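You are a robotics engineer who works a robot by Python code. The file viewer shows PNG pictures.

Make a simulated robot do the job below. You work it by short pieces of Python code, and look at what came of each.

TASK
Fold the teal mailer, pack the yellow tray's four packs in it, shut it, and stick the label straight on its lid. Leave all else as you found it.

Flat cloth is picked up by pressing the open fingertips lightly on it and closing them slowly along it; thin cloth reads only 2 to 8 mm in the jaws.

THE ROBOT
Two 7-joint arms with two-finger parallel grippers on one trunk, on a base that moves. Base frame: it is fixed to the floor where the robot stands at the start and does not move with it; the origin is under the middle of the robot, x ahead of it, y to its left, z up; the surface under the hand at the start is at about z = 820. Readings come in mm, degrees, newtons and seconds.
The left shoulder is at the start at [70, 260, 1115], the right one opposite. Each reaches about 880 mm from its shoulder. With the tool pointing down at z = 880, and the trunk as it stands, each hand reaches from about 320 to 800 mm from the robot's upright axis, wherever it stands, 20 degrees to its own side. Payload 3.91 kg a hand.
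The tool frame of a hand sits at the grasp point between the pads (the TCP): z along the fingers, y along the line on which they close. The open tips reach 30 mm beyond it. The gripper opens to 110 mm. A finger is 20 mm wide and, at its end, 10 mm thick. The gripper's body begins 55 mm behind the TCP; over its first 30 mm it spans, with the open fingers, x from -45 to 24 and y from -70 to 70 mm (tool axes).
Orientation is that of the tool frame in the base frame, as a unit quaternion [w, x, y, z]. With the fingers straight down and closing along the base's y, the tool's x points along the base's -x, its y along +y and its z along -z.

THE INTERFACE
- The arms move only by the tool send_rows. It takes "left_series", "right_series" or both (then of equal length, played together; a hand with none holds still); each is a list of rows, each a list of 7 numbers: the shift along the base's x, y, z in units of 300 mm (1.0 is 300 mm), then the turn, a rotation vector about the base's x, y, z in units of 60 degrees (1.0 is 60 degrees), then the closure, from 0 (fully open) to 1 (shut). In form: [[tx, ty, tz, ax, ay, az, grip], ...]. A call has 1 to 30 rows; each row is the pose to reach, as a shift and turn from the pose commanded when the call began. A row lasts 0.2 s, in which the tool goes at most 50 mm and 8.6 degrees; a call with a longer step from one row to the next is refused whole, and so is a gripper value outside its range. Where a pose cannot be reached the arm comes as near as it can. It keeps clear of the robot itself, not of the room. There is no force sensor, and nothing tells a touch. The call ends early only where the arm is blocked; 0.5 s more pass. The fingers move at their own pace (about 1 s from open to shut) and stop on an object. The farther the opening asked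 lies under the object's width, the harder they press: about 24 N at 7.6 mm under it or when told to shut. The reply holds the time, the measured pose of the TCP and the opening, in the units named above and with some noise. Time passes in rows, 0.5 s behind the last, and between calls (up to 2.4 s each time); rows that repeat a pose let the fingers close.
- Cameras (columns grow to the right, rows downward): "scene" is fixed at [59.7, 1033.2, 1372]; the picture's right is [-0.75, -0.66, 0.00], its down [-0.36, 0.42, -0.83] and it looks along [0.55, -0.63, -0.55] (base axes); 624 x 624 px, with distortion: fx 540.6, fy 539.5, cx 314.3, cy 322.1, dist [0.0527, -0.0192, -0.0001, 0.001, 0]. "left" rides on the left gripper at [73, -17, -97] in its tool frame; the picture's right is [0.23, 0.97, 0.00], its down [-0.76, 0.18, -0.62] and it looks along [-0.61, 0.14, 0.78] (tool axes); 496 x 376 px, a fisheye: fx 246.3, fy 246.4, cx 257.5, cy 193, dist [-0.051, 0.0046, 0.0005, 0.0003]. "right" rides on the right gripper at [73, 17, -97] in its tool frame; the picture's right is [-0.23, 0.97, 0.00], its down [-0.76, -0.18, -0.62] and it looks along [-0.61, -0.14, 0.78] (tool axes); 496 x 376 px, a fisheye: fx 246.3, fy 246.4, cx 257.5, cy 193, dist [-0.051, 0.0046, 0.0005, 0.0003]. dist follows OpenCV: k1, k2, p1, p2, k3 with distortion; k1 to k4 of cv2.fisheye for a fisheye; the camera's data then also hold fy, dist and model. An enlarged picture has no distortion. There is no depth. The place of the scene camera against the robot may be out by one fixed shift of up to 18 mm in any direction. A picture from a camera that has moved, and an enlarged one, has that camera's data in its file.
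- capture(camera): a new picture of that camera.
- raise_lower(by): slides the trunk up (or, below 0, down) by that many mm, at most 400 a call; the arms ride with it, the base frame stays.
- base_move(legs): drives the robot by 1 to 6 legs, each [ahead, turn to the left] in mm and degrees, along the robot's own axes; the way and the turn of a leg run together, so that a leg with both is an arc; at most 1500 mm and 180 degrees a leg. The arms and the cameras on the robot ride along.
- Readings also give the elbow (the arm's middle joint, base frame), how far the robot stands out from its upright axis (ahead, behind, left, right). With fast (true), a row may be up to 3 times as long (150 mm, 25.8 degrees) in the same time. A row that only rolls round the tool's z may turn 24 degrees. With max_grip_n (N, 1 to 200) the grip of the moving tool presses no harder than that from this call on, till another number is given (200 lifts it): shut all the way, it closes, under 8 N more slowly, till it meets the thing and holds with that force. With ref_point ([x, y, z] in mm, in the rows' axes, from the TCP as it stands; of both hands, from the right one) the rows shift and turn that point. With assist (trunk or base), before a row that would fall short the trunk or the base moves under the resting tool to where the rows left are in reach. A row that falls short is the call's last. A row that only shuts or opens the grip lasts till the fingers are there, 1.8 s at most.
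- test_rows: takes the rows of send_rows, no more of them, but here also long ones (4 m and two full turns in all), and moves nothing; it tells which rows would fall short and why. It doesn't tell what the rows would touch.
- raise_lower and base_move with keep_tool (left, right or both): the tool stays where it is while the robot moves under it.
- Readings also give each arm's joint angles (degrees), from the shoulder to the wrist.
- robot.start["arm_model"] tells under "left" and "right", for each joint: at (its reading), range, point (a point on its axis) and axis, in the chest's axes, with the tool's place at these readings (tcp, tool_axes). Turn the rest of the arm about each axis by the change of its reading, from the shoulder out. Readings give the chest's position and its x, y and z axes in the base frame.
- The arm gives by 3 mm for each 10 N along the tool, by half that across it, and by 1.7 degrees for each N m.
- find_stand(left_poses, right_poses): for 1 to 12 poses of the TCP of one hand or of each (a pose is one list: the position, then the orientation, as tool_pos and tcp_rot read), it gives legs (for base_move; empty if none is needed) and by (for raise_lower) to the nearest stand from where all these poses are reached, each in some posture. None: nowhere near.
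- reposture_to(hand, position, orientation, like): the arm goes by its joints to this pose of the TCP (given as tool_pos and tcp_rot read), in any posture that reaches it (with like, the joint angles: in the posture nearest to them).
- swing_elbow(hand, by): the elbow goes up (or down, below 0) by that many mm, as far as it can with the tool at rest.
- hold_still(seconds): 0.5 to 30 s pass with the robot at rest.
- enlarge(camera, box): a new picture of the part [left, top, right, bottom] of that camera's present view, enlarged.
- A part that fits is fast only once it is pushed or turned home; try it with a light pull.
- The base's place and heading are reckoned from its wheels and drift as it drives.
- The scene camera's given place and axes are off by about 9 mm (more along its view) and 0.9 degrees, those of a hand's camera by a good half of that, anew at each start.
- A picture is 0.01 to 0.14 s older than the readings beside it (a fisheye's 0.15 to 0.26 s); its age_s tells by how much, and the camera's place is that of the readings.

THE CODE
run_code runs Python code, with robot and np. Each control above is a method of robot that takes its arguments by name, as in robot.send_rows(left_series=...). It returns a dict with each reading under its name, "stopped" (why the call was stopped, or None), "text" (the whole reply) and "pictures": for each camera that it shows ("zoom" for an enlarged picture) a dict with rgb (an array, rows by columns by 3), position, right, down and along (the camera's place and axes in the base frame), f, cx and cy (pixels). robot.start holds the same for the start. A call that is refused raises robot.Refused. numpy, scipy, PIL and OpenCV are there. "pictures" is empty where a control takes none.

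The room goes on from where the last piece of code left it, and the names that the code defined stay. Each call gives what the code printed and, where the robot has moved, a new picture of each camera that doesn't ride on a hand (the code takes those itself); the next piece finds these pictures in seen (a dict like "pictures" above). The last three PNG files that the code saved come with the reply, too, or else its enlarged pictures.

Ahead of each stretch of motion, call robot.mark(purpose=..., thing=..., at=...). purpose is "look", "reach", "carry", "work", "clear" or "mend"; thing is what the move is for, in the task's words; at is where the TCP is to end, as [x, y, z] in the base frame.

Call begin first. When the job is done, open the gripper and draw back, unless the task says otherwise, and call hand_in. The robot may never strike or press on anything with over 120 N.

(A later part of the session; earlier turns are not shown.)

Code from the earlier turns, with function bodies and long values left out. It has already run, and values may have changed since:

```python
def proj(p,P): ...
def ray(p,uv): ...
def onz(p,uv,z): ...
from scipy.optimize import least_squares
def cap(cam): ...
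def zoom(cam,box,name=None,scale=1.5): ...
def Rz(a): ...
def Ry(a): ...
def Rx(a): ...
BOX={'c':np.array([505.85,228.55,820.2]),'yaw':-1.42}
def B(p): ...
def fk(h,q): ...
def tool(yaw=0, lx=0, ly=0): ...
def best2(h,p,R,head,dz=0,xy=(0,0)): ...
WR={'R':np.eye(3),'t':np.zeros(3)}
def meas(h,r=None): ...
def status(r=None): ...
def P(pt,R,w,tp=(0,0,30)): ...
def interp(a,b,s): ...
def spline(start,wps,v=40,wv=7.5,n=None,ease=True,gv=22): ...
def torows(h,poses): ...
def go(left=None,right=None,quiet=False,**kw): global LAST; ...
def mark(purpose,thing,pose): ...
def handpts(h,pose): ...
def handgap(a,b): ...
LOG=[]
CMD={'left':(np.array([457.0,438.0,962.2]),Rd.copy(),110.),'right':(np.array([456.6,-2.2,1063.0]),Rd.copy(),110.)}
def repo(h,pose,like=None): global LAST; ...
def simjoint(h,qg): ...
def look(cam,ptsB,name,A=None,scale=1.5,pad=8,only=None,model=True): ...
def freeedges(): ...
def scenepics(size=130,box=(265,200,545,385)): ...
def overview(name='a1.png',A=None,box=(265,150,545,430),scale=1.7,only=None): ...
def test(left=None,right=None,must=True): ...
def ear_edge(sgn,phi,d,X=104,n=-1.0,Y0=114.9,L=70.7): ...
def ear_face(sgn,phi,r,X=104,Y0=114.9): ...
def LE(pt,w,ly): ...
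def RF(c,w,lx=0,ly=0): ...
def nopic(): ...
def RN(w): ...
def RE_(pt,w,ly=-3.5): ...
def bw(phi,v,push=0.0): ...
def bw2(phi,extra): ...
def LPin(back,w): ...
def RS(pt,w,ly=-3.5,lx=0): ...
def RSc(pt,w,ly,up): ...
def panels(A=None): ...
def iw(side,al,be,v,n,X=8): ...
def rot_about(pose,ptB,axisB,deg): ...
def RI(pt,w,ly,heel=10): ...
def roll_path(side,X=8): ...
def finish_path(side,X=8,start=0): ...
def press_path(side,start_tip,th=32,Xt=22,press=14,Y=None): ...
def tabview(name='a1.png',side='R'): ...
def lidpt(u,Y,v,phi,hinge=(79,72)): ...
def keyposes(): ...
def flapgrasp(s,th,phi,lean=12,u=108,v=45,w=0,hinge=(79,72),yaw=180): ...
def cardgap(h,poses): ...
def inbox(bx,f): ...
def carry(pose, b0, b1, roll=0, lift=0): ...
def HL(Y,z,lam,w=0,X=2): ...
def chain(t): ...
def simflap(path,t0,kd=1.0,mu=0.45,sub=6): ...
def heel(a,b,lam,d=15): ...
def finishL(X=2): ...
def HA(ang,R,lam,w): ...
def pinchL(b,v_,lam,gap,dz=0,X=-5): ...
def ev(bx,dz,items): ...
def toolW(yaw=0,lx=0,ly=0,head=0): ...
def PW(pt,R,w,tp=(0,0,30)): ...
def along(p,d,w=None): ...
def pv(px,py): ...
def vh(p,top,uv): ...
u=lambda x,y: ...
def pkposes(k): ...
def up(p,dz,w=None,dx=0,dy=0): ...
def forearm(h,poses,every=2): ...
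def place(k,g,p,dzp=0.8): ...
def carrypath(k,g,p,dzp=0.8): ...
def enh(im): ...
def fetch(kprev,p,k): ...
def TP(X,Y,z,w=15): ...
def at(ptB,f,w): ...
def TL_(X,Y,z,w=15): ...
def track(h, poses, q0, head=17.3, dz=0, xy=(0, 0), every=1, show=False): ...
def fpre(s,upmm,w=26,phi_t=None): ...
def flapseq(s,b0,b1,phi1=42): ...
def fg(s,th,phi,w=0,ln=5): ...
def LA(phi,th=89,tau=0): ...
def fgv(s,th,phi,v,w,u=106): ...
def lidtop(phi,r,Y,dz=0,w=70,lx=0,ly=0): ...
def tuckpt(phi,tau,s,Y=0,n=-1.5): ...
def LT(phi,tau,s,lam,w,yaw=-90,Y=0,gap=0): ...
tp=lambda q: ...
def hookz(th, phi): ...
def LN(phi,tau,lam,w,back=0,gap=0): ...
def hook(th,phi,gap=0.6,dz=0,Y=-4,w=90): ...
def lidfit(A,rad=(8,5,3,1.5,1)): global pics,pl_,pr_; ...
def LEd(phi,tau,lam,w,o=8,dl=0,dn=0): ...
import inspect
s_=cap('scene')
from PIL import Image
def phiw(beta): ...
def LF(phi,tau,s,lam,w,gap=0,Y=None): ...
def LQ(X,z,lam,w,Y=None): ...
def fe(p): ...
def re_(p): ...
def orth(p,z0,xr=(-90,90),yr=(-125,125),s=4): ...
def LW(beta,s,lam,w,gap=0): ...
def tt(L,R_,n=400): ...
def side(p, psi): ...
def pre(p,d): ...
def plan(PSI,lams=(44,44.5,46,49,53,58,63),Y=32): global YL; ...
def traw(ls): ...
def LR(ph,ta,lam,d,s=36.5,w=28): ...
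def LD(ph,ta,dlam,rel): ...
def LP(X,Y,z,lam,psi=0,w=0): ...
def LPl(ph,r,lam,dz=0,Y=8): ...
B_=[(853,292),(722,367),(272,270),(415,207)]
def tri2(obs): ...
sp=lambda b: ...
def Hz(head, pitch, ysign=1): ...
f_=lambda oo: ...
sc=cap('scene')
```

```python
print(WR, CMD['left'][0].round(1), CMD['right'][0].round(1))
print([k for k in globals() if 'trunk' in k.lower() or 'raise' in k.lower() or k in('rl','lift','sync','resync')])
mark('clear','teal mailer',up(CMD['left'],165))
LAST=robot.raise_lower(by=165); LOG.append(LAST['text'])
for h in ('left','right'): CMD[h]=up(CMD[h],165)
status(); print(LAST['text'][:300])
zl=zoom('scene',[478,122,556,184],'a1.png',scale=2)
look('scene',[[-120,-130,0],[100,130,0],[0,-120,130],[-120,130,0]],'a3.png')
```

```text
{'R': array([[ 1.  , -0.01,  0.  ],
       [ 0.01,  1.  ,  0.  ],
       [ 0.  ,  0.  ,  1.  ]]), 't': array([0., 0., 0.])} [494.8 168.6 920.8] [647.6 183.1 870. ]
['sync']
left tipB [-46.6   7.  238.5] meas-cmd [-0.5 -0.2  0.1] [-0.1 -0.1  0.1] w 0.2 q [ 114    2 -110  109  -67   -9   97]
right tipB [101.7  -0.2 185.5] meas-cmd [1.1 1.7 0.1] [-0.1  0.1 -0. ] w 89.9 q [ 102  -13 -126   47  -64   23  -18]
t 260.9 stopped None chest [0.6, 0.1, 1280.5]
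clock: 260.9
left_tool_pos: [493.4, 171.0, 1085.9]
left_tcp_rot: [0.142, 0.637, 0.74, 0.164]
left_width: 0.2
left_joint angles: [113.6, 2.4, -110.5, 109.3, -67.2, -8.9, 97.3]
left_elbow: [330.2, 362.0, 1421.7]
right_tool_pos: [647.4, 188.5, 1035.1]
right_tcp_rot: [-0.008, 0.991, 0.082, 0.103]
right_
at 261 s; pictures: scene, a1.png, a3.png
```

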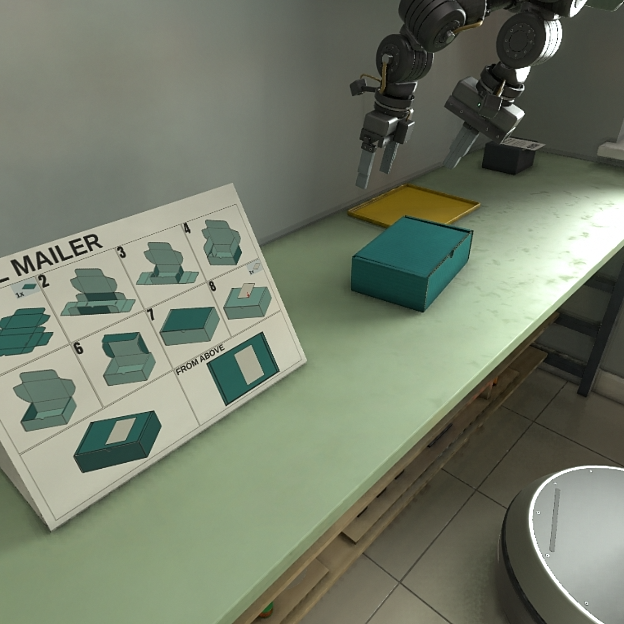

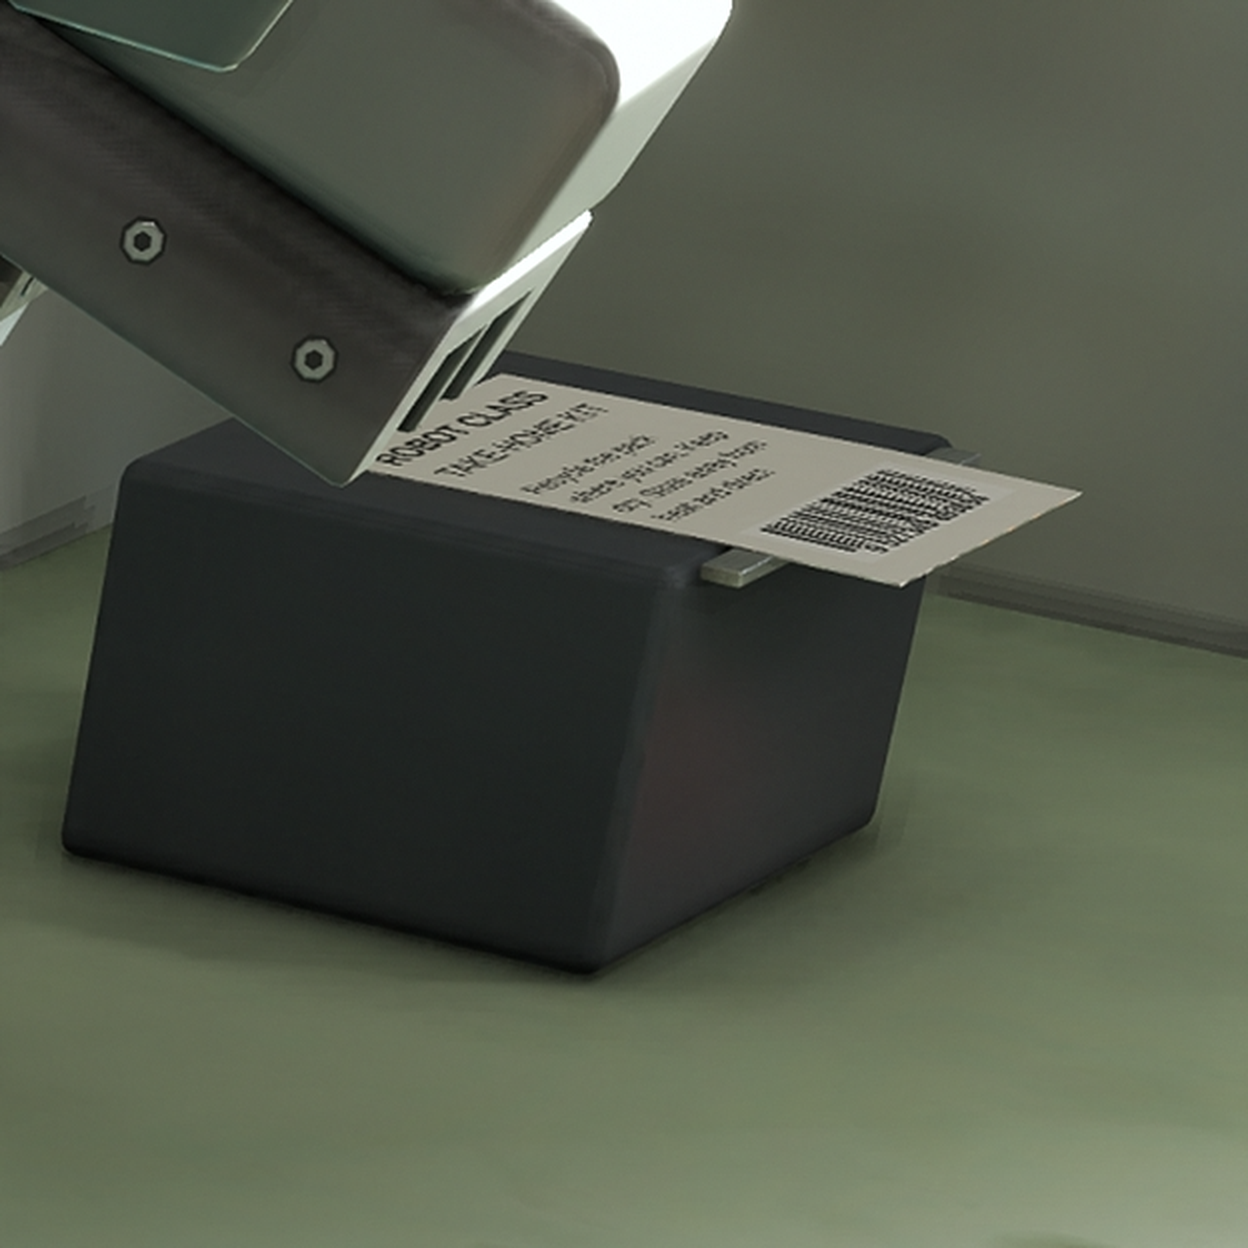

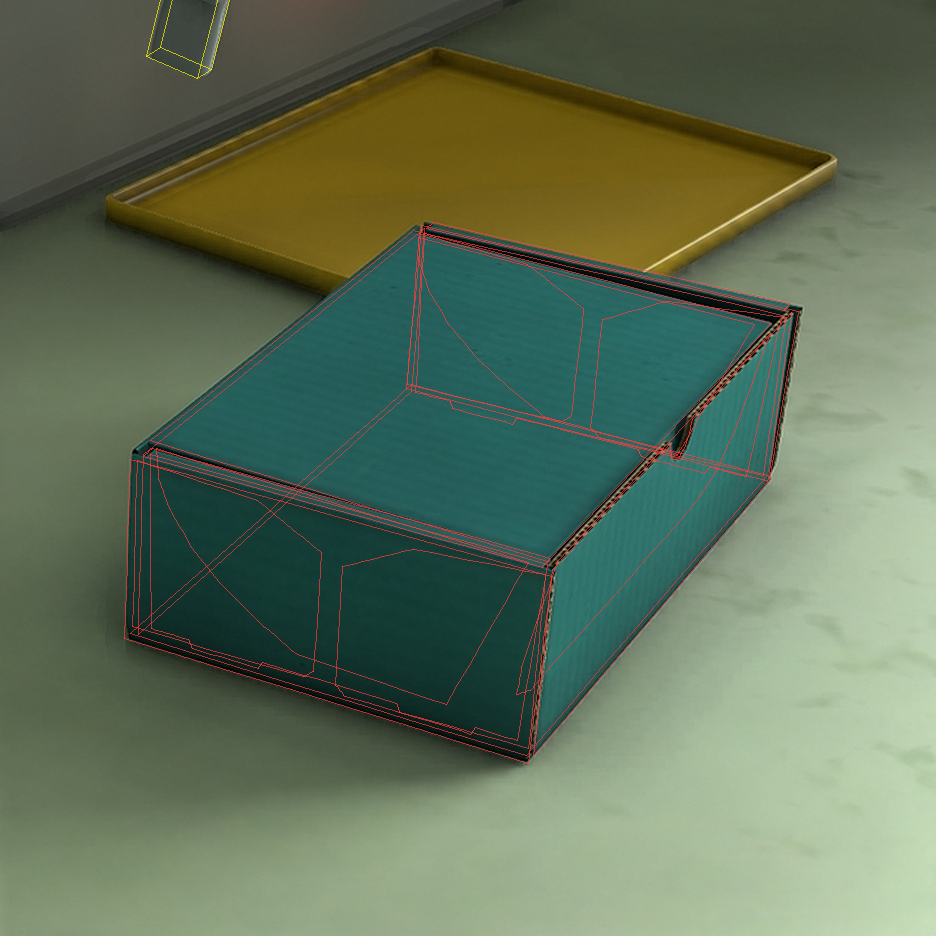

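```python
zp=lambda b,s=2:((b[0]+.5)/s-.5,(b[1]+.5)/s-.5)
C_=[(1083,493),(902,586),(348,465),(501,374)]
for b in [(62,850),(595,975),(877,820)]: print('foot',onz(zl,zp(b),820.2).round(1))
for z in (890,893,896,899,902):
    LC=np.array([onz(zl,zp(b),z) for b in C_]); print(z,LC[:,:2].round(1).tolist(),[round(float(np.linalg.norm(LC[i]-LC[(i+1)%4])),1) for i in range(4)],'edge top',onz(zl,zp((672,575)),z)[:2].round(0), 'bar',onz(zl,zp((738,572)),z)[:2].round(0))
pl_=cap('left'); pr_=cap('right')
print(proj(pl_,np.array([[680,-603,895.]])),proj(pr_,np.array([[680,-603,895.]])))
Image.fromarray(np.hstack([pl_['rgb'],pr_['rgb']])).resize((1488,564),Image.LANCZOS).save('a2.png')
```

```text
foot [ 766.3 -547.2  820.2]
foot [ 659.2 -545.7  820.2]
foot [ 656.4 -665.2  820.2]
890 [[628.2, -653.9], [630.0, -576.5], [739.0, -582.6], [744.0, -658.7]] [77.5, 109.2, 76.2, 115.9] edge top [ 664. -556.] bar [ 656. -565.]
893 [[624.6, -643.2], [626.4, -566.3], [734.7, -572.4], [739.7, -648.0]] [77.0, 108.5, 75.7, 115.2] edge top [ 660. -546.] bar [ 652. -555.]
896 [[621.0, -632.5], [622.8, -556.1], [730.4, -562.2], [735.3, -637.3]] [76.5, 107.8, 75.3, 114.5] edge top [ 656. -536.] bar [ 648. -545.]
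899 [[617.4, -621.8], [619.2, -545.9], [726.1, -551.9], [731.0, -626.5]] [76.0, 107.1, 74.8, 113.7] edge top [ 653. -526.] bar [ 644. -535.]
902 [[613.8, -611.1], [615.5, -535.6], [721.8, -541.7], [726.7, -615.8]] [75.5, 106.4, 74.3, 113.0] edge top [ 649. -516.] bar [ 641. -525.]
[[203.09 326.01]] [[564.15 143.38]]
at 261 s; pictures: a2.png
```

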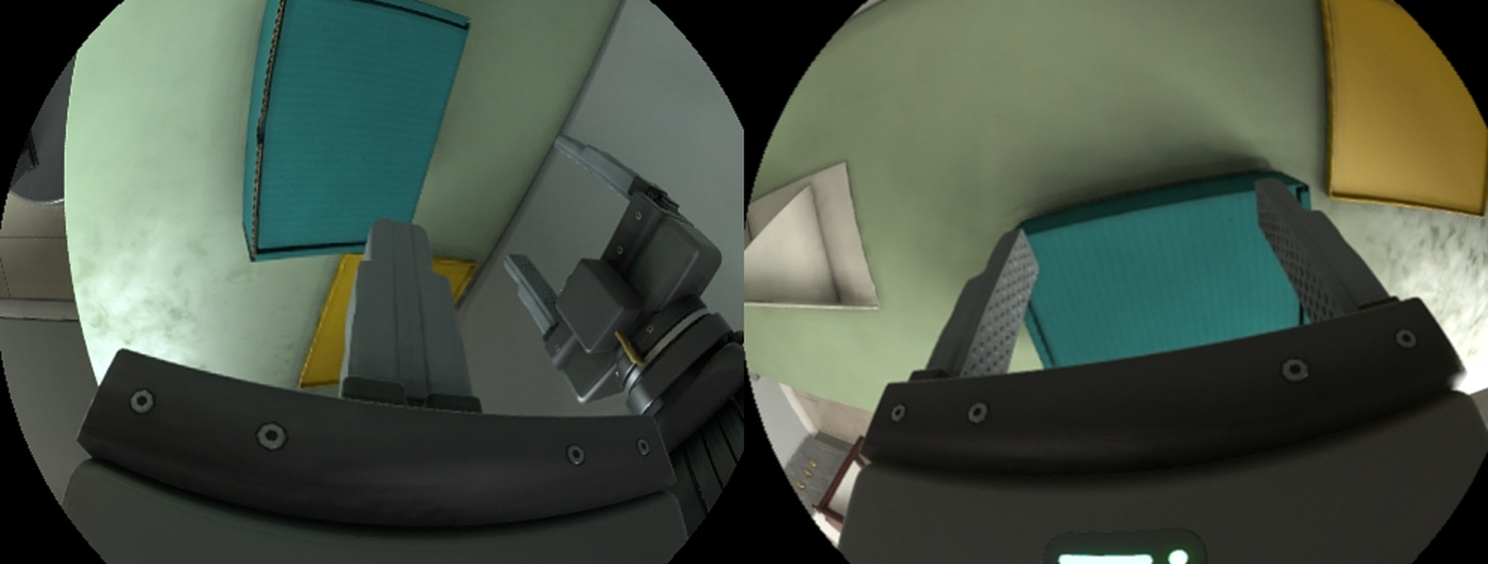

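```python
DZ=165
LBL=dict(E=np.array([625.5,-605,893.]),yaw=-2.)
GAM=18
def G(back=0,dz=0,pitch=4,w=30,depth=15):
    R_=Hz(LBL['yaw']+GAM,pitch,1); q=LBL['E']+Rz(LBL['yaw'])@np.array([depth,0,0])-Rz(LBL['yaw']+GAM)@np.array([back,0,0])+[0,0,dz]
    return PW(q,R_,w)
pg=G(100,45,14,34)
def rows_ok(h,wps,n=30):
    s=spline(CMD[h],wps); 
    if len(s)>n: s=[s[i] for i in np.linspace(0,len(s)-1,n).round().astype(int)]
    t=robot.test_rows(**{h+'_series':torows(h,s)})['text']; return 'OK' if 'every row is in reach' in t else t[:260]
c0=CMD['right']
def mid(s,p): m=interp(c0,pg,s); return (np.array(p,float),m[1],m[2])
way=[mid(0.08,(640,60,1050)),mid(0.4,(600,-220,1040)),mid(0.78,(525,-500,995)),pg]
print(rows_ok('right',way))
plc=PW(B([-42,-20,85]),Hz(BOX['yaw']+GAM,8,1),0)
print(rows_ok('right',way+[G(),G(20,60),PW([560,-250,990],Hz(22,8),0),up(plc,60),plc]))
q0=np.array(LAST['right_joint angles'])
print(track('right',spline(c0,way),q0,17.3,DZ))
for o in best2('right',pg[0],pg[1],17.3,DZ): print(int(o[0]),o[1].round(),np.round(o[2]))
for o in best2('right',G()[0],G()[1],17.3,DZ): print(int(o[0]),o[1].round(),np.round(o[2]))
```

```text
OK
right hand would fall short: row 18, 19, 20, 21, 22, 23, 24, 25, 26, 27, 28, 29, 30 (row 18: joint 7 at its end (1 is at the shoulder); short by 17.0 mm and 0.0 degrees; another posture of the arm reaches the last pose; with assist the robot looks for a place 
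((-3, 22, [19, 82, -123, 56, 87, -5, -152]), array([  19.07,   82.3 , -122.74,   56.27,   87.01,   -4.53, -152.34]))
32 [-33.  43.  59.  71. -50.  26. 121.] [ 106. -532. 1056.]
14 [ 136.  133. -131.   75.  -29.   32.  134.] [  88. -553. 1092.]
48 [-15.  49.  29.  51. -28.  42. 122.] [ 199. -519. 1043.]
1 [ 168.  132. -145.   48.  -37.   40.  114.] [ 207. -514. 1038.]
at 261 s; pictures: scene
```

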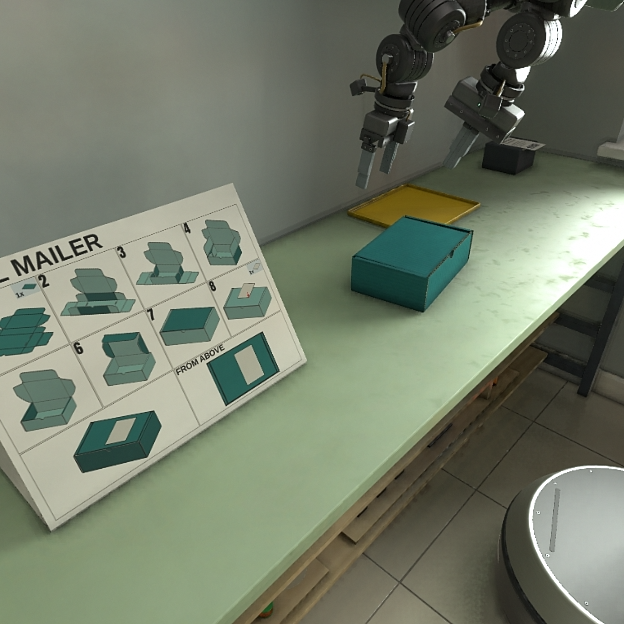

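```python
YS=-1
def G(back=0,dz=0,pitch=4,w=30,depth=15):
    R_=Hz(LBL['yaw']+GAM,pitch,YS); q=LBL['E']+Rz(LBL['yaw'])@np.array([depth,0,0])-Rz(LBL['yaw']+GAM)@np.array([back,0,0])+[0,0,dz]
    return PW(q,R_,w)
pg=G(100,50,14,34)
way=[mid(0.08,(640,60,1050)),mid(0.4,(600,-220,1040)),mid(0.78,(525,-500,995)),pg]
print(rows_ok('right',way))
plc=PW(B([-42,-20,85]),Hz(BOX['yaw']+GAM,8,YS),0)
full=way+[G(),G(20,60),PW([560,-250,990],Hz(22,8,YS),0),up(plc,60),plc]
print(rows_ok('right',full))
s=spline(c0,full)
w_,q=track('right',s,q0,17.3,DZ,show=False); print(w_,q.round())
for o in best2('right',pg[0],pg[1],17.3,DZ): print(int(o[0]),o[1].round(),np.round(o[2]))
for qg in ([-20,42,45,71,-38,32,-55],): simjoint('right',qg)
```

```text
OK
right hand would fall short: row 22, 23, 24, 25, 26, 27, 28, 29, 30 (row 22: joint 2, 3 at its end (1 is at the shoulder); short by 71.0 mm and 1.0 degrees; another posture of the arm reaches the last pose; with assist the robot looks for a place from which th
(0, 22, [9, 76, -107, 47, 85, -3, 31]) [  5.   4. -57. 102.  49. -20. -95.]
32 [-33.  43.  60.  71. -51.  25. -60.] [ 107. -532. 1055.]
14 [ 134.  132. -132.   76.  -25.   33.  -43.] [  85. -558. 1101.]
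0.0 [ 648.  187. 1036.] [ 0.2   0.03 -0.98] [ 455.  -16. 1338.]
0.2 [522. 252. 947.] [-0.33  0.43 -0.84] [ 482.  -64. 1222.]
0.3 [502. 263. 948.] [-0.46  0.79 -0.4 ] [ 470. -133. 1108.]
0.5 [579. 173. 932.] [-0.13  0.99 -0.04] [ 417. -222. 1016.]
0.7 [655. -33. 880.] [0.37 0.93 0.06] [ 333. -322.  965.]
0.8 [ 658. -311.  863.] [0.76 0.65 0.01] [ 238. -421.  967.]
1.0 [ 599. -568.  957.] [0.94 0.34 0.  ] [ 158. -506. 1022.]
at 261 s; pictures: scene
```

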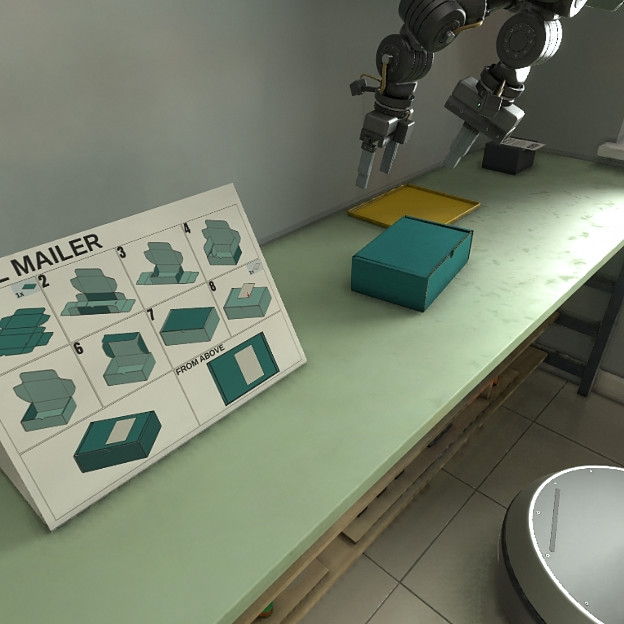

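```python
rs=spline(c0,way,v=42,wv=7.5); print(len(rs), min(handgap(CMD['left'],r) for r in rs[:8]))
print(min(handpts('right',r)[:,2].min() for r in rs))
test(None,rs)
mark('reach','label',rs[-1])
go(None,rs)
print(LAST['right_elbow'])
pr_=cap('right'); Image.fromarray(pr_['rgb']).resize((992,752),Image.LANCZOS).save('a1.png')
```

```text
22 51.03652018003784
907.2862090019639
TEST: every row is in reach
left tipB [-48.3   6.1 237.8] meas-cmd [-2.2 -1.1 -0.6] [0.  0.  0.1] w 0.2 q [ 114    2 -110  109  -67   -9   97]
right tipB [-132.2 -793.7  122.9] meas-cmd [ 1.3 -1.5 -0.1] [ 0.2 -0.2  0.3] w 34.2 q [ 128  127 -141   77   -7   35  -32]
t 266.3 stopped None chest [-0.5, -0.9, 1279.9]
[94.1, -575.6, 1133.9]
at 266 s; pictures: scene, a1.png
```

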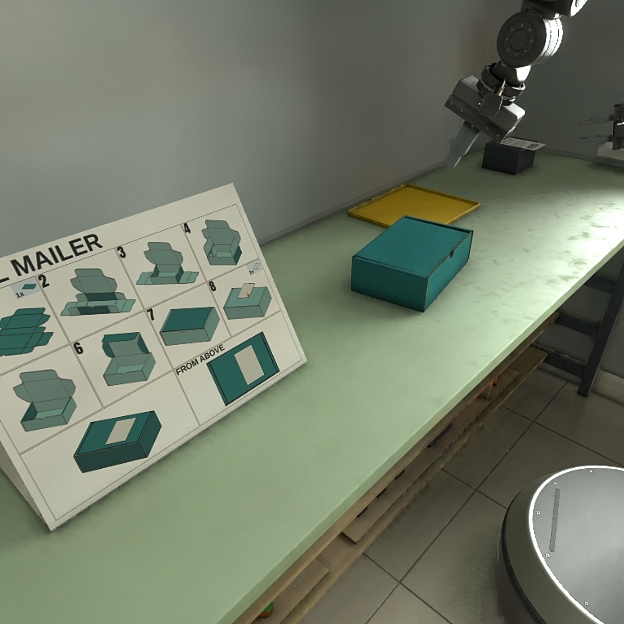

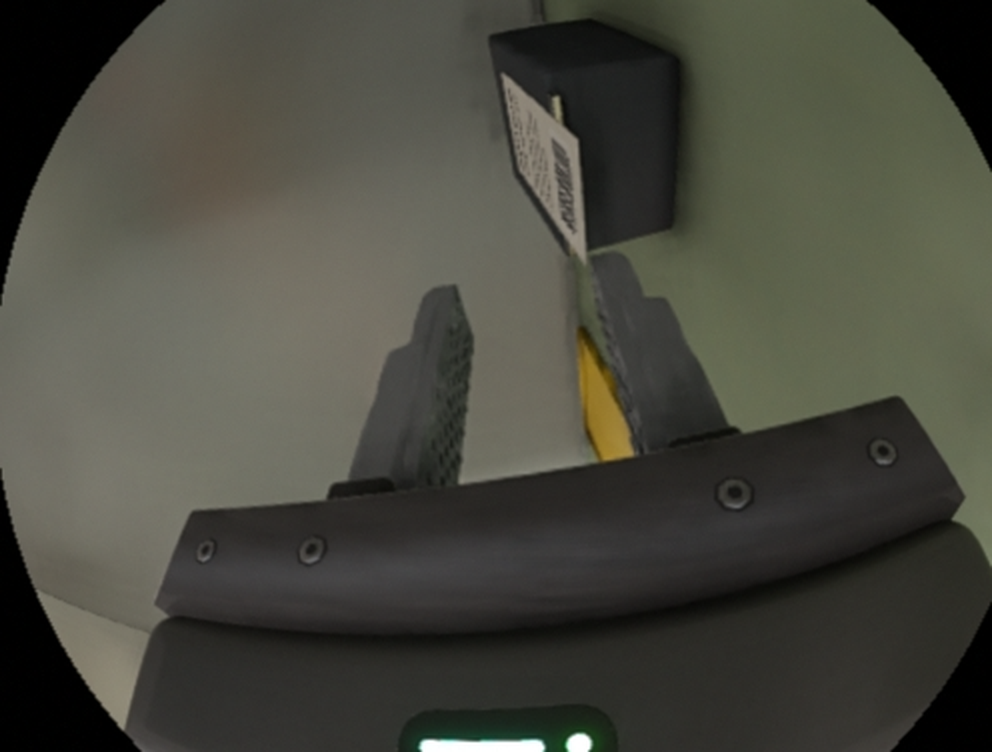

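```python
zr=zoom('right',[225,20,345,140],'a1.png',scale=2)
zl=zoom('scene',[478,110,624,200],'a2.png',scale=2)
zl=zoom('scene',[478,122,556,184])
LC=np.array([onz(zl,zp(b),893) for b in C_]); print((proj(zr,LC)*2).round(0), (proj(pr_,LC)*2).round(0))
```

```text
[[489. 477.]
 [500. 932.]
 [310. 615.]
 [242. 188.]] [[580. 127.]
 [590. 261.]
 [524. 162.]
 [503.  60.]]
at 266 s; pictures: a1.png, a2.png
```

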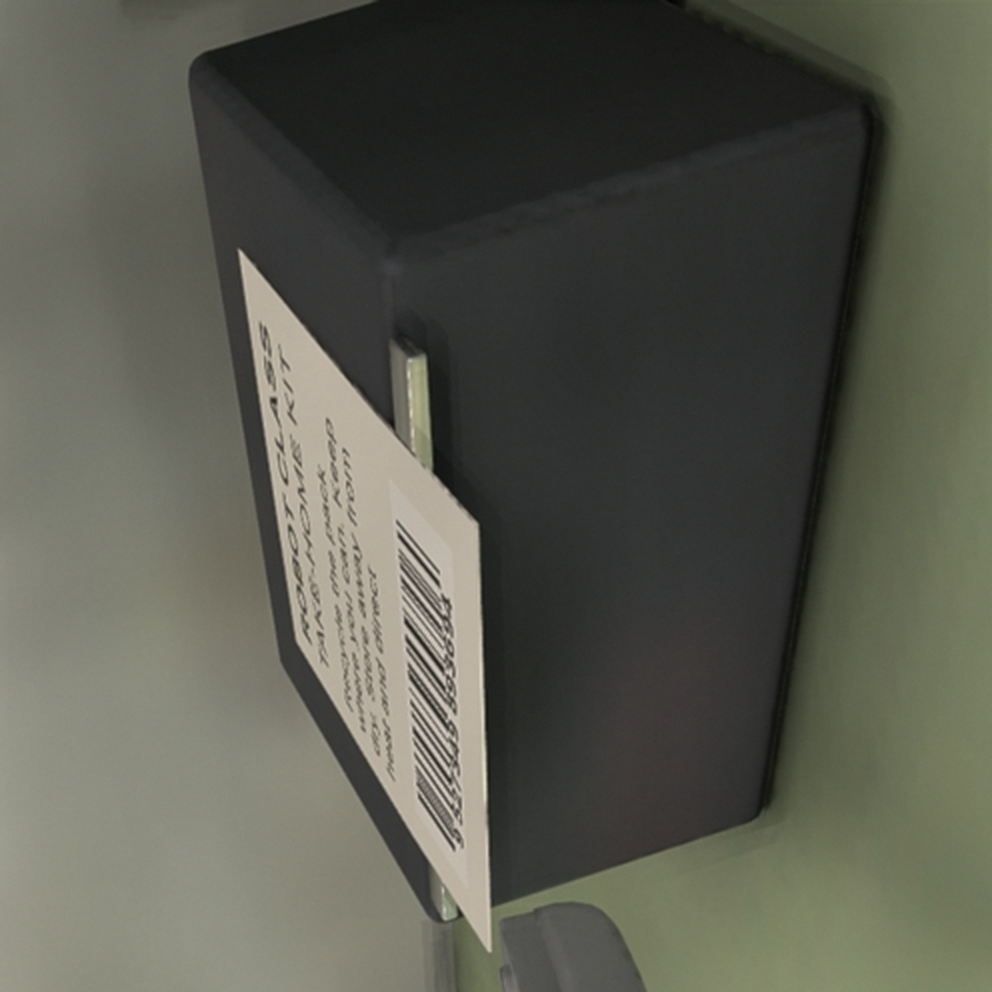

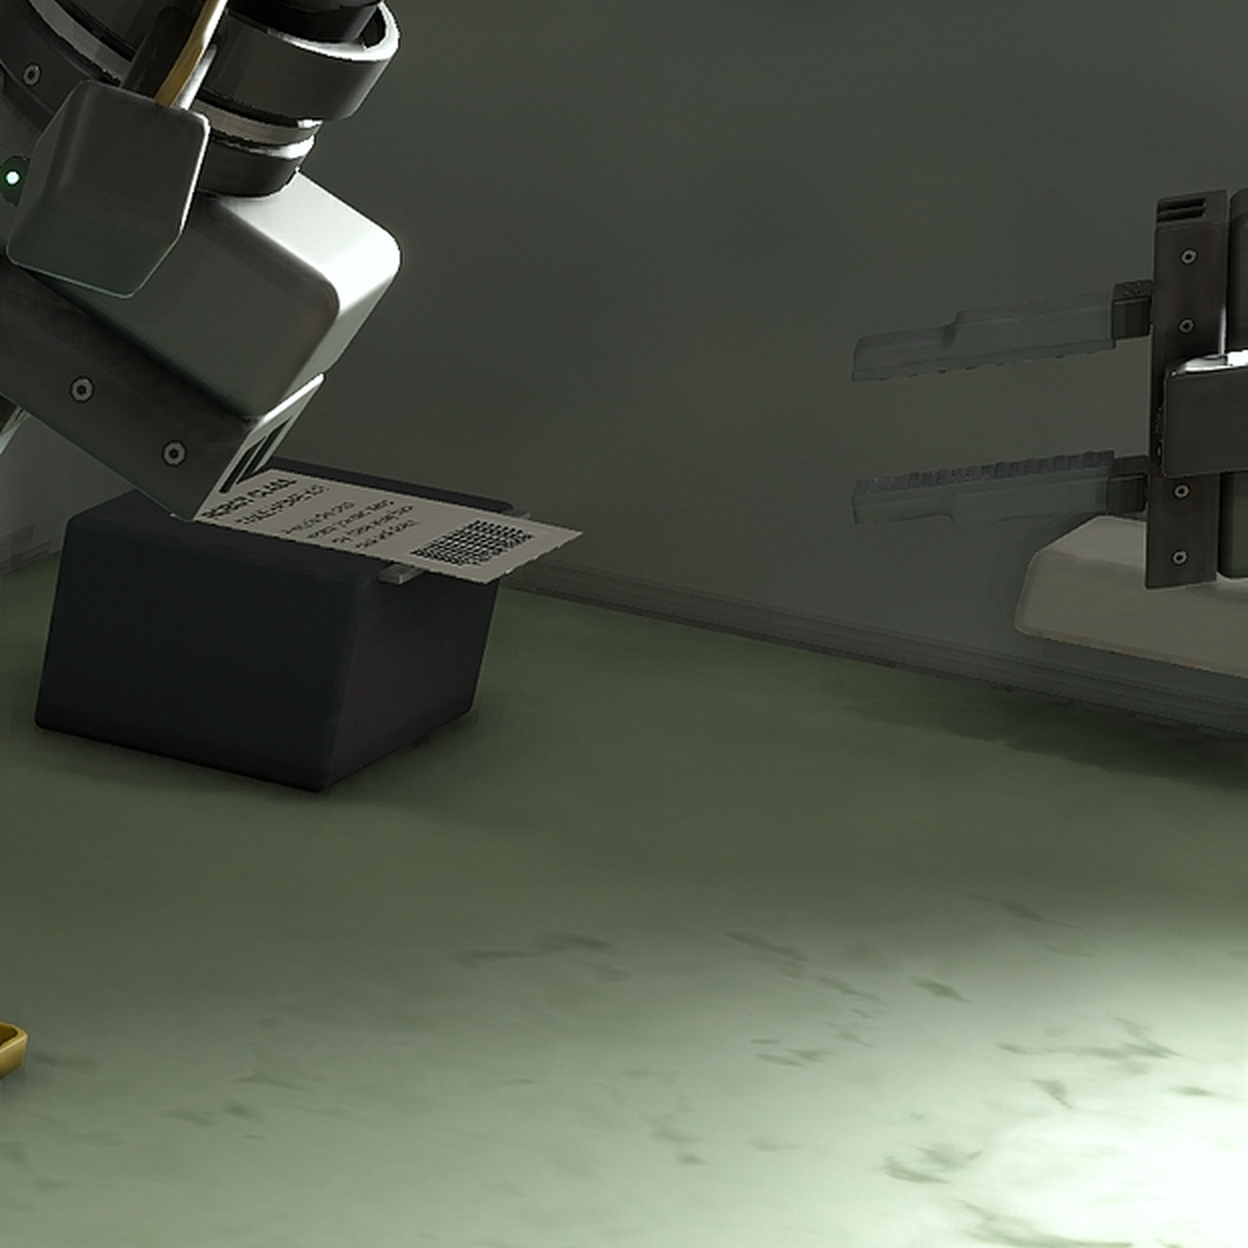

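```python
D_=[(479,522),(491,953),(298,642),(239,249)]
LC=[]
for a,b in zip(D_,C_):
    x,e=tri2([(zr,zp(a)),(zl,zp(b))]); print(x.round(1),e); LC.append(x)
LC=np.array(LC); print([round(float(np.linalg.norm(LC[i]-LC[(i+1)%4])),1) for i in range(4)])
def labpts(x,Wd=76.,Ln=114.):
    Rl=Rz(x[3])@Ry(x[4] if len(x)>4 else 0)@Rx(x[5] if len(x)>5 else 0)
    return x[:3]+np.array([[0,-Wd/2,0],[0,Wd/2,0],[Ln,Wd/2,0],[Ln,-Wd/2,0]])@Rl.T
r=least_squares(lambda x:(proj(zr,labpts(x))-np.array([zp(a) for a in D_])).ravel(),[625,-605,893,-2]); print('hand cam only',r.x.round(2),r.fun.round(1))
r6=least_squares(lambda x:(proj(zr,labpts(x))-np.array([zp(a) for a in D_])).ravel(),[625,-605,893,-2,0,0]); print('hand cam 6',r6.x.round(2),r6.fun.round(1))
for z in (r.x[2],): print('bar',onz(zr,zp((411,352)),z-0.5).round(1),onz(zr,zp((442,917)),z-0.5).round(1),'feet',onz(zr,zp((872,115)),820.2).round(1),onz(zr,zp((768,812)),820.2).round(1))
z2=zoom('scene',[478,110,624,200])
for uv in ((1015,625),(1035,550),(1095,518),(1240,672)):
    d=ray(z2,zp(uv)); print(uv,[(z2['position']+d*(y-z2['position'][1])/d[1]).round(0).tolist() for y in (-815,-770,-730)])
```

```text
[ 623.2 -638.6  894.7] [0.5, 0.5]
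[ 625.4 -562.9  894.6] [0.7, 0.7]
[ 733.2 -568.   895.7] [1.4, 1.4]
[ 736.7 -640.4  895.6] [0.5, 0.5]
[75.8, 107.9, 72.5, 113.5]
hand cam only [ 626.12 -599.67  894.86   -1.07] [-1.7  0.1 -0.1  0.5  1.2  0.3  1.4 -0.9]
hand cam 6 [ 626.87 -599.19  894.3    -1.16   -0.48    0.17] [-0.2  0.2  0.3 -0.2 -0.3  0.4  0.3 -0.3]
bar [ 648.9 -650.6  894.4] [ 654.8 -549.1  894.4] feet [ 661.4 -657.2  820.2] [ 661.3 -542.6  820.2]
(1015, 625) [[525.0, -815.0, 842.0], [513.0, -770.0, 854.0], [503.0, -730.0, 866.0]]
(1035, 550) [[525.0, -815.0, 868.0], [514.0, -770.0, 880.0], [504.0, -730.0, 891.0]]
(1095, 518) [[509.0, -815.0, 883.0], [498.0, -770.0, 894.0], [488.0, -730.0, 905.0]]
(1240, 672) [[448.0, -815.0, 841.0], [439.0, -770.0, 853.0], [430.0, -730.0, 865.0]]
at 266 s; pictures: 965_zoom.png
```

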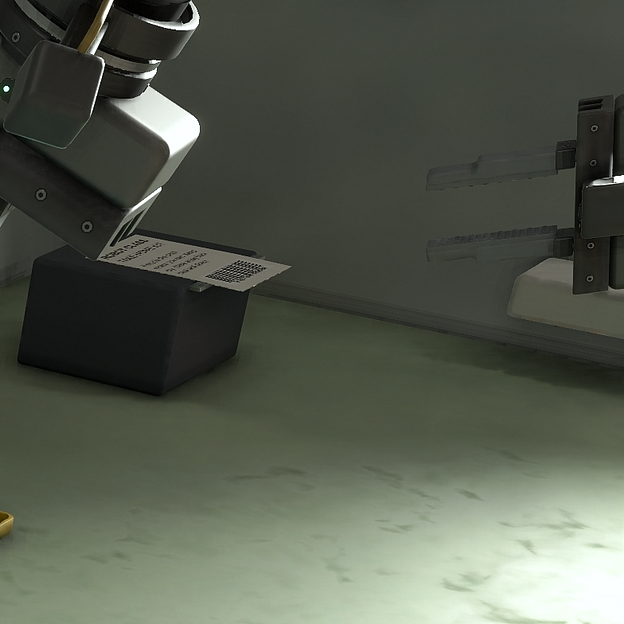

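```python
LBL=dict(E=np.array([625.2,-600.2,894.6]),yaw=-1.2); GAM=12
app=[G(55,18,8,26),G(22,2,4.5,22),G(0,0,4,20)]
rs=spline(CMD['right'],app,v=22,wv=5)
def gaps(rs):
    pts=np.vstack([handpts('right',r) for r in rs])
    def bd(lo,hi): return np.linalg.norm(np.maximum(np.maximum(np.array(lo)-pts,pts-np.array(hi)),0),axis=1).min().round(1)
    return dict(table=(pts[:,2].min()-820.2).round(1),sill=bd([0,-900,855],[512,-750,888]),disp=bd([660,-660,820],[768,-542,894]),bar=bd([649,-651,891],[660,-549,894.3]))
print(len(rs),gaps(rs))
lift=G(25,45,6,0)
q0=np.array(LAST['right_joint angles'])
w_,q1=track('right',rs+spline(rs[-1],[lift]),q0,17.3,DZ); print(w_,q1.round())
def PL(back=0,dz=0,pitch=8,w=0): return PW(B([-42-back,-20,85+dz]),Hz(BOX['yaw']+GAM,pitch,YS),w)
pp=PL(10,60)
ob=best2('right',pp[0],pp[1],17.3,DZ)[0]; print(ob)
def simj(h,qa,qg,n=11):
    Q=Rz(17.3); c=np.array([0,0,1115+DZ])
    for s in np.linspace(0,1,n):
        p,R,pts,_=fk(h,qa+(np.array(qg)-qa)*s); print(round(s,1),(Q@p+c).round(0),(Q@R[:,2]).round(2),(Q@R[:,1]).round(2),(Q@pts[3]+c).round(0))
simj('right',q1,ob[1])
print(rows_ok('right',app+[lift,PW([560,-250,990],Hz(16,8,YS),0),pp,PL()]))
```

```text
7 {'table': np.float64(22.5), 'sill': np.float64(13.4), 'disp': np.float64(18.6), 'bar': np.float64(9.9)}
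(4, 6, [166, 138, -140, 59, -33, 30, -63]) [ 154.  137. -136.   73.  -28.   25.  -51.]
(20.609026432309747, array([   6.13,   -2.39,  -60.05,  109.71,   63.02,  -24.2 , -110.15]), array([ 184.67, -170.46,  906.82]))
0.0 [ 586. -611.  943.] [ 0.98  0.19 -0.1 ] [-0.1  -0.02 -0.99] [ 135. -517. 1035.]
0.1 [ 608. -676. 1065.] [ 0.99  0.11 -0.13] [-0.07 -0.47 -0.88] [ 140. -575. 1126.]
0.2 [ 672. -644. 1175.] [ 0.98  0.14 -0.1 ] [ 0.04 -0.77 -0.64] [ 184. -599. 1211.]
0.3 [ 747. -530. 1231.] [ 0.95  0.29 -0.07] [ 0.24 -0.89 -0.39] [ 255. -591. 1266.]
0.4 [ 795. -368. 1226.] [ 0.87  0.49 -0.04] [ 0.46 -0.85 -0.24] [ 337. -555. 1279.]
0.5 [ 793. -196. 1178.] [0.75 0.66 0.01] [ 0.64 -0.73 -0.23] [ 408. -499. 1246.]
0.6 [ 741.  -48. 1121.] [0.64 0.76 0.1 ] [ 0.74 -0.58 -0.34] [ 446. -432. 1175.]
0.7 [ 665.   59. 1077.] [0.62 0.76 0.2 ] [ 0.72 -0.44 -0.54] [ 441. -362. 1085.]
0.8 [ 592.  119. 1047.] [0.7  0.67 0.24] [ 0.56 -0.32 -0.76] [ 388. -294.  997.]
0.9 [ 532.  140. 1016.] [0.84 0.52 0.13] [ 0.27 -0.19 -0.94] [ 297. -230.  933.]
1.0 [478. 132. 969.] [ 0.93  0.35 -0.14] [-0.13 -0.05 -0.99] [ 185. -170.  907.]
right hand would fall short: row 11, 12, 13, 14, 15, 16, 17, 18, 19, 20, 21, 22, 23, 24, 25, 26 (row 11: joint 2, 3 at its end (1 is at the shoulder); short by 19.0 mm and 0.0 degrees; another posture of the arm reaches the last pose; with assist the robot loo
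at 266 s; pictures: scene
```

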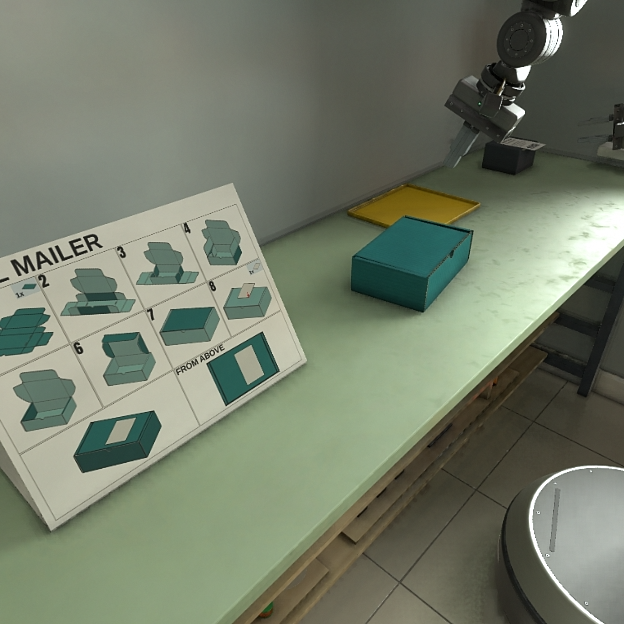

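```python
def CW(p,head,pitch,roll=0): return PW(p,Hz(head,pitch,YS)@Rz(roll),0)
def tw(wps):
    s=[G(),lift]; r=spline(lift,wps,n=26); t=robot.test_rows(right_series=torows('right',s+r))['text']
    return 'OK' if 'every row is in reach' in t else t[28:175]
for name,wps in {
 'pitch35':[CW([590,-450,1010],12,25),CW([580,-200,1040],16,35),CW([530,30,1010],20,22),pp,PL()],
 'pitch55':[CW([590,-450,1010],12,35),CW([580,-200,1050],16,55),CW([530,30,1020],20,30),pp,PL()],
 'high':[CW([620,-480,1080],12,15),CW([640,-200,1130],16,20),CW([560,30,1050],20,15),pp,PL()],
 'head40':[CW([620,-450,990],30,10),CW([620,-200,1000],50,12),CW([560,30,990],40,10),pp,PL()],
 'head60':[CW([620,-430,1000],35,18),CW([620,-150,1010],65,22),CW([560,60,990],45,14),pp,PL()],
 'far':[CW([680,-480,1000],15,10),CW([700,-200,1010],25,14),CW([580,30,990],22,10),pp,PL()],
 }.items(): print(name,tw(wps))
```

```text
pitch35  row 12, 13, 14, 15, 16, 17, 18, 19, 20, 21, 22, 23, 24, 25, 26, 27, 28 (row 12: joint 1, 3 at its end (1 is at the shoulder); short by 11.0 mm and
pitch55  row 21, 22, 23, 24, 25, 26, 27, 28 (row 21: joint 3, 5 at its end (1 is at the shoulder); short by 17.0 mm and 3.0 degrees; another posture of the
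high OK
head40  row 12, 13, 14, 15, 16, 17, 18, 19, 20, 21, 22, 23, 24, 25, 26, 27, 28 (row 12: joint 1, 3 at its end (1 is at the shoulder); short by 6.0 mm and 
head60  row 11, 12, 13, 14, 15, 16, 17, 18, 19, 20, 21, 22, 23, 24, 25, 26, 27, 28 (row 11: joint 1, 3 at its end (1 is at the shoulder); short by 12.0 mm
far  row 10, 11, 12, 13, 14, 15, 16, 17, 18, 19, 20, 21, 22, 23, 24, 25, 26, 27, 28 (row 10: joint 1, 3 at its end (1 is at the shoulder); short by 30.
at 266 s; pictures: scene
```

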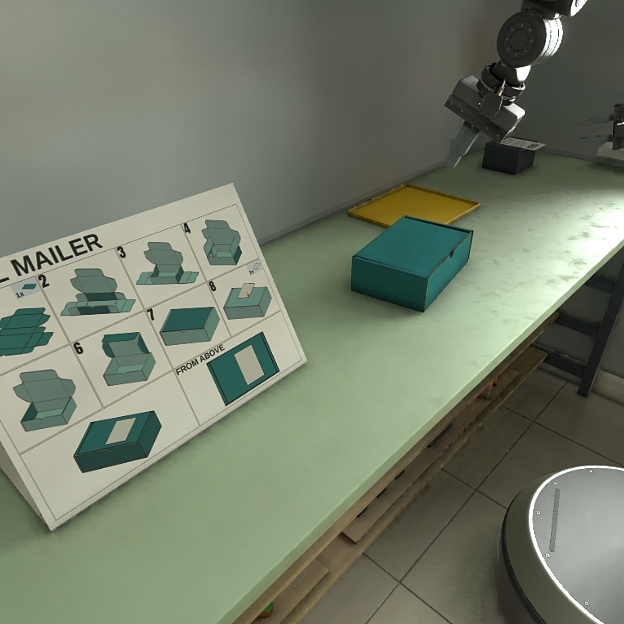

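```python
app=[G(55,20,8,26),G(22,2.5,4.5,21),G(0,0.3,3.5,18)]
rs=spline(CMD['right'],app,v=20,wv=5); print(len(rs),gaps(rs))
test(None,rs)
mark('reach','label',rs[-1])
go(None,rs)
pr_=cap('right'); Image.fromarray(pr_['rgb']).resize((992,752),Image.LANCZOS).save('a1.png')
zl2=zoom('scene',[490,115,580,185],'a2.png',scale=1.6)
m=meas('right'); print((m[0]+m[1]@[0,0,30]).round(1),LAST['right_elbow'])
```

```text
7 {'table': np.float64(22.0), 'sill': np.float64(14.4), 'disp': np.float64(18.5), 'bar': np.float64(9.0)}
TEST: every row is in reach
left tipB [-48.1   6.2 237.7] meas-cmd [-1.9 -1.  -0.7] [0.  0.  0.1] w 0.2 q [ 114    2 -111  109  -67   -9   97]
right tipB [ -32.6 -773.6   76.1] meas-cmd [1.2 1.4 1.5] [-0.1  0.1 -0. ] w 18.2 q [ 162  136 -148   61  -22   33  -54]
t 268.6 stopped None chest [-0.3, 0.1, 1281.6]
[ 641.2 -598.9  896.3] [180.1, -506.4, 1025.8]
at 269 s; pictures: scene, a1.png, a2.png
```

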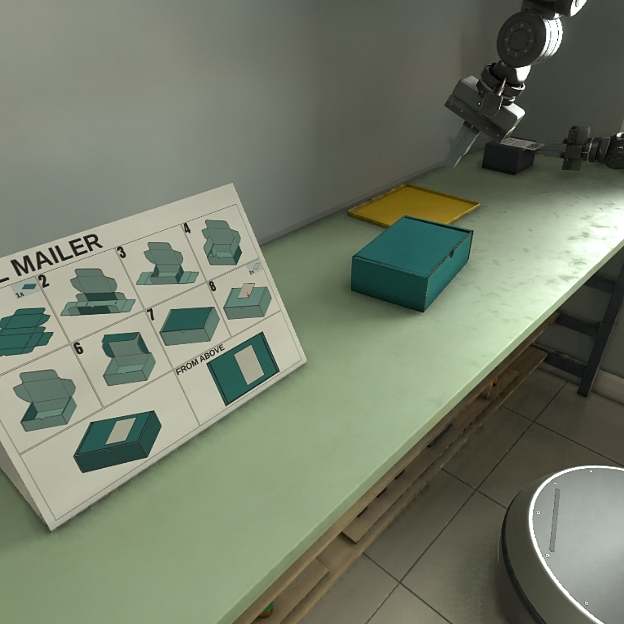

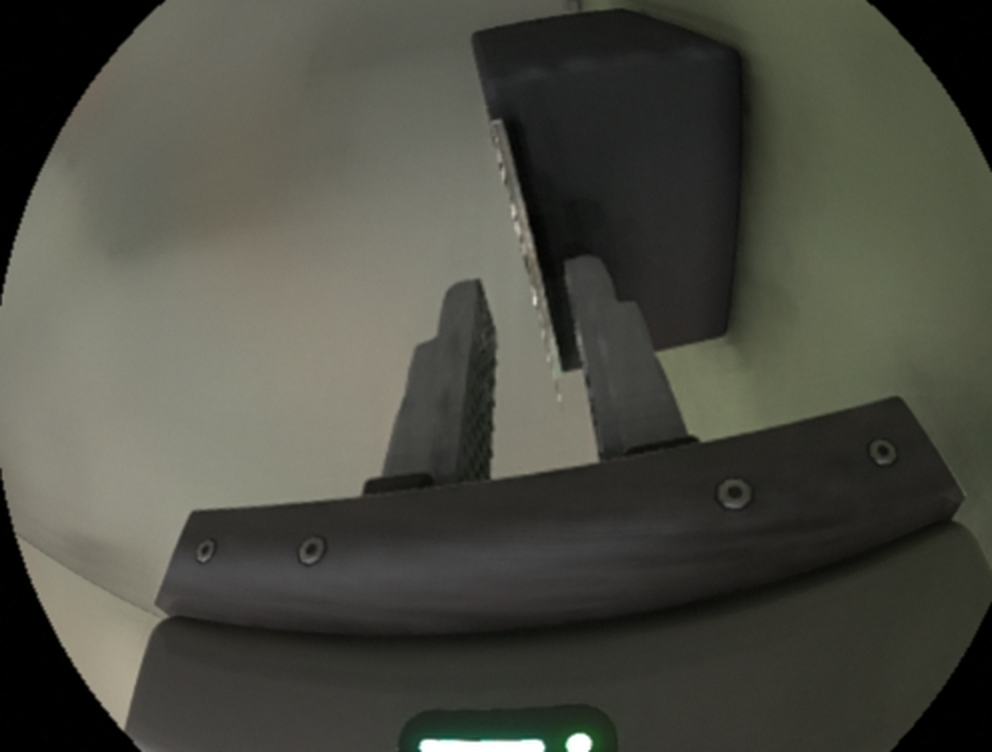

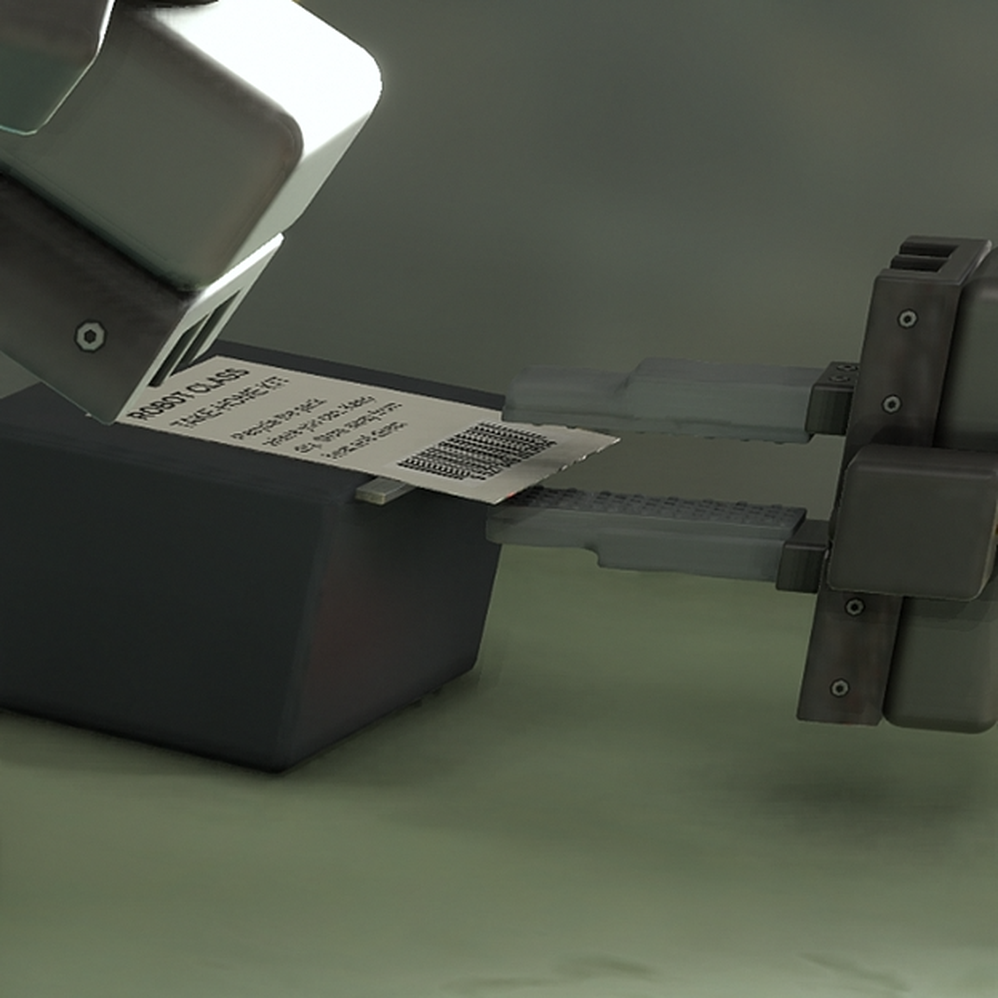

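```python
g0=CMD['right']; gc=(g0[0],g0[1],0.)
def sh(p,d): return (p[0]+np.array(d,float),p[1],p[2])
lift=sh(gc,[-22,2,42])
rs=[gc,gc]+spline(gc,[sh(gc,[-5,0,8]),sh(gc,[-14,1,24]),lift],v=9,wv=4)
print(len(rs),gaps(rs[2:]))
test(None,rs)
mark('carry','label',rs[-1])
go(None,rs)
pr_=cap('right'); Image.fromarray(pr_['rgb']).resize((992,752),Image.LANCZOS).save('a1.png')
zl2=zoom('scene',[480,100,590,185],'a2.png',scale=1.6)
```

```text
9 {'table': np.float64(25.3), 'sill': np.float64(20.5), 'disp': np.float64(20.3), 'bar': np.float64(9.3)}
TEST: every row is in reach
left tipB [-48.4   6.3 238. ] meas-cmd [-2.2 -0.9 -0.4] [0.  0.  0.1] w 0.2 q [ 114    2 -110  109  -67   -9   97]
right tipB [ -54.2 -768.3  118.6] meas-cmd [1.  1.4 2. ] [ 0.   0.2 -0.1] w 0.0 q [ 155  138 -139   74  -24   26  -51]
t 270.9 stopped None chest [1.6, -0.8, 1280.0]
at 271 s; pictures: scene, a1.png, a2.png
```

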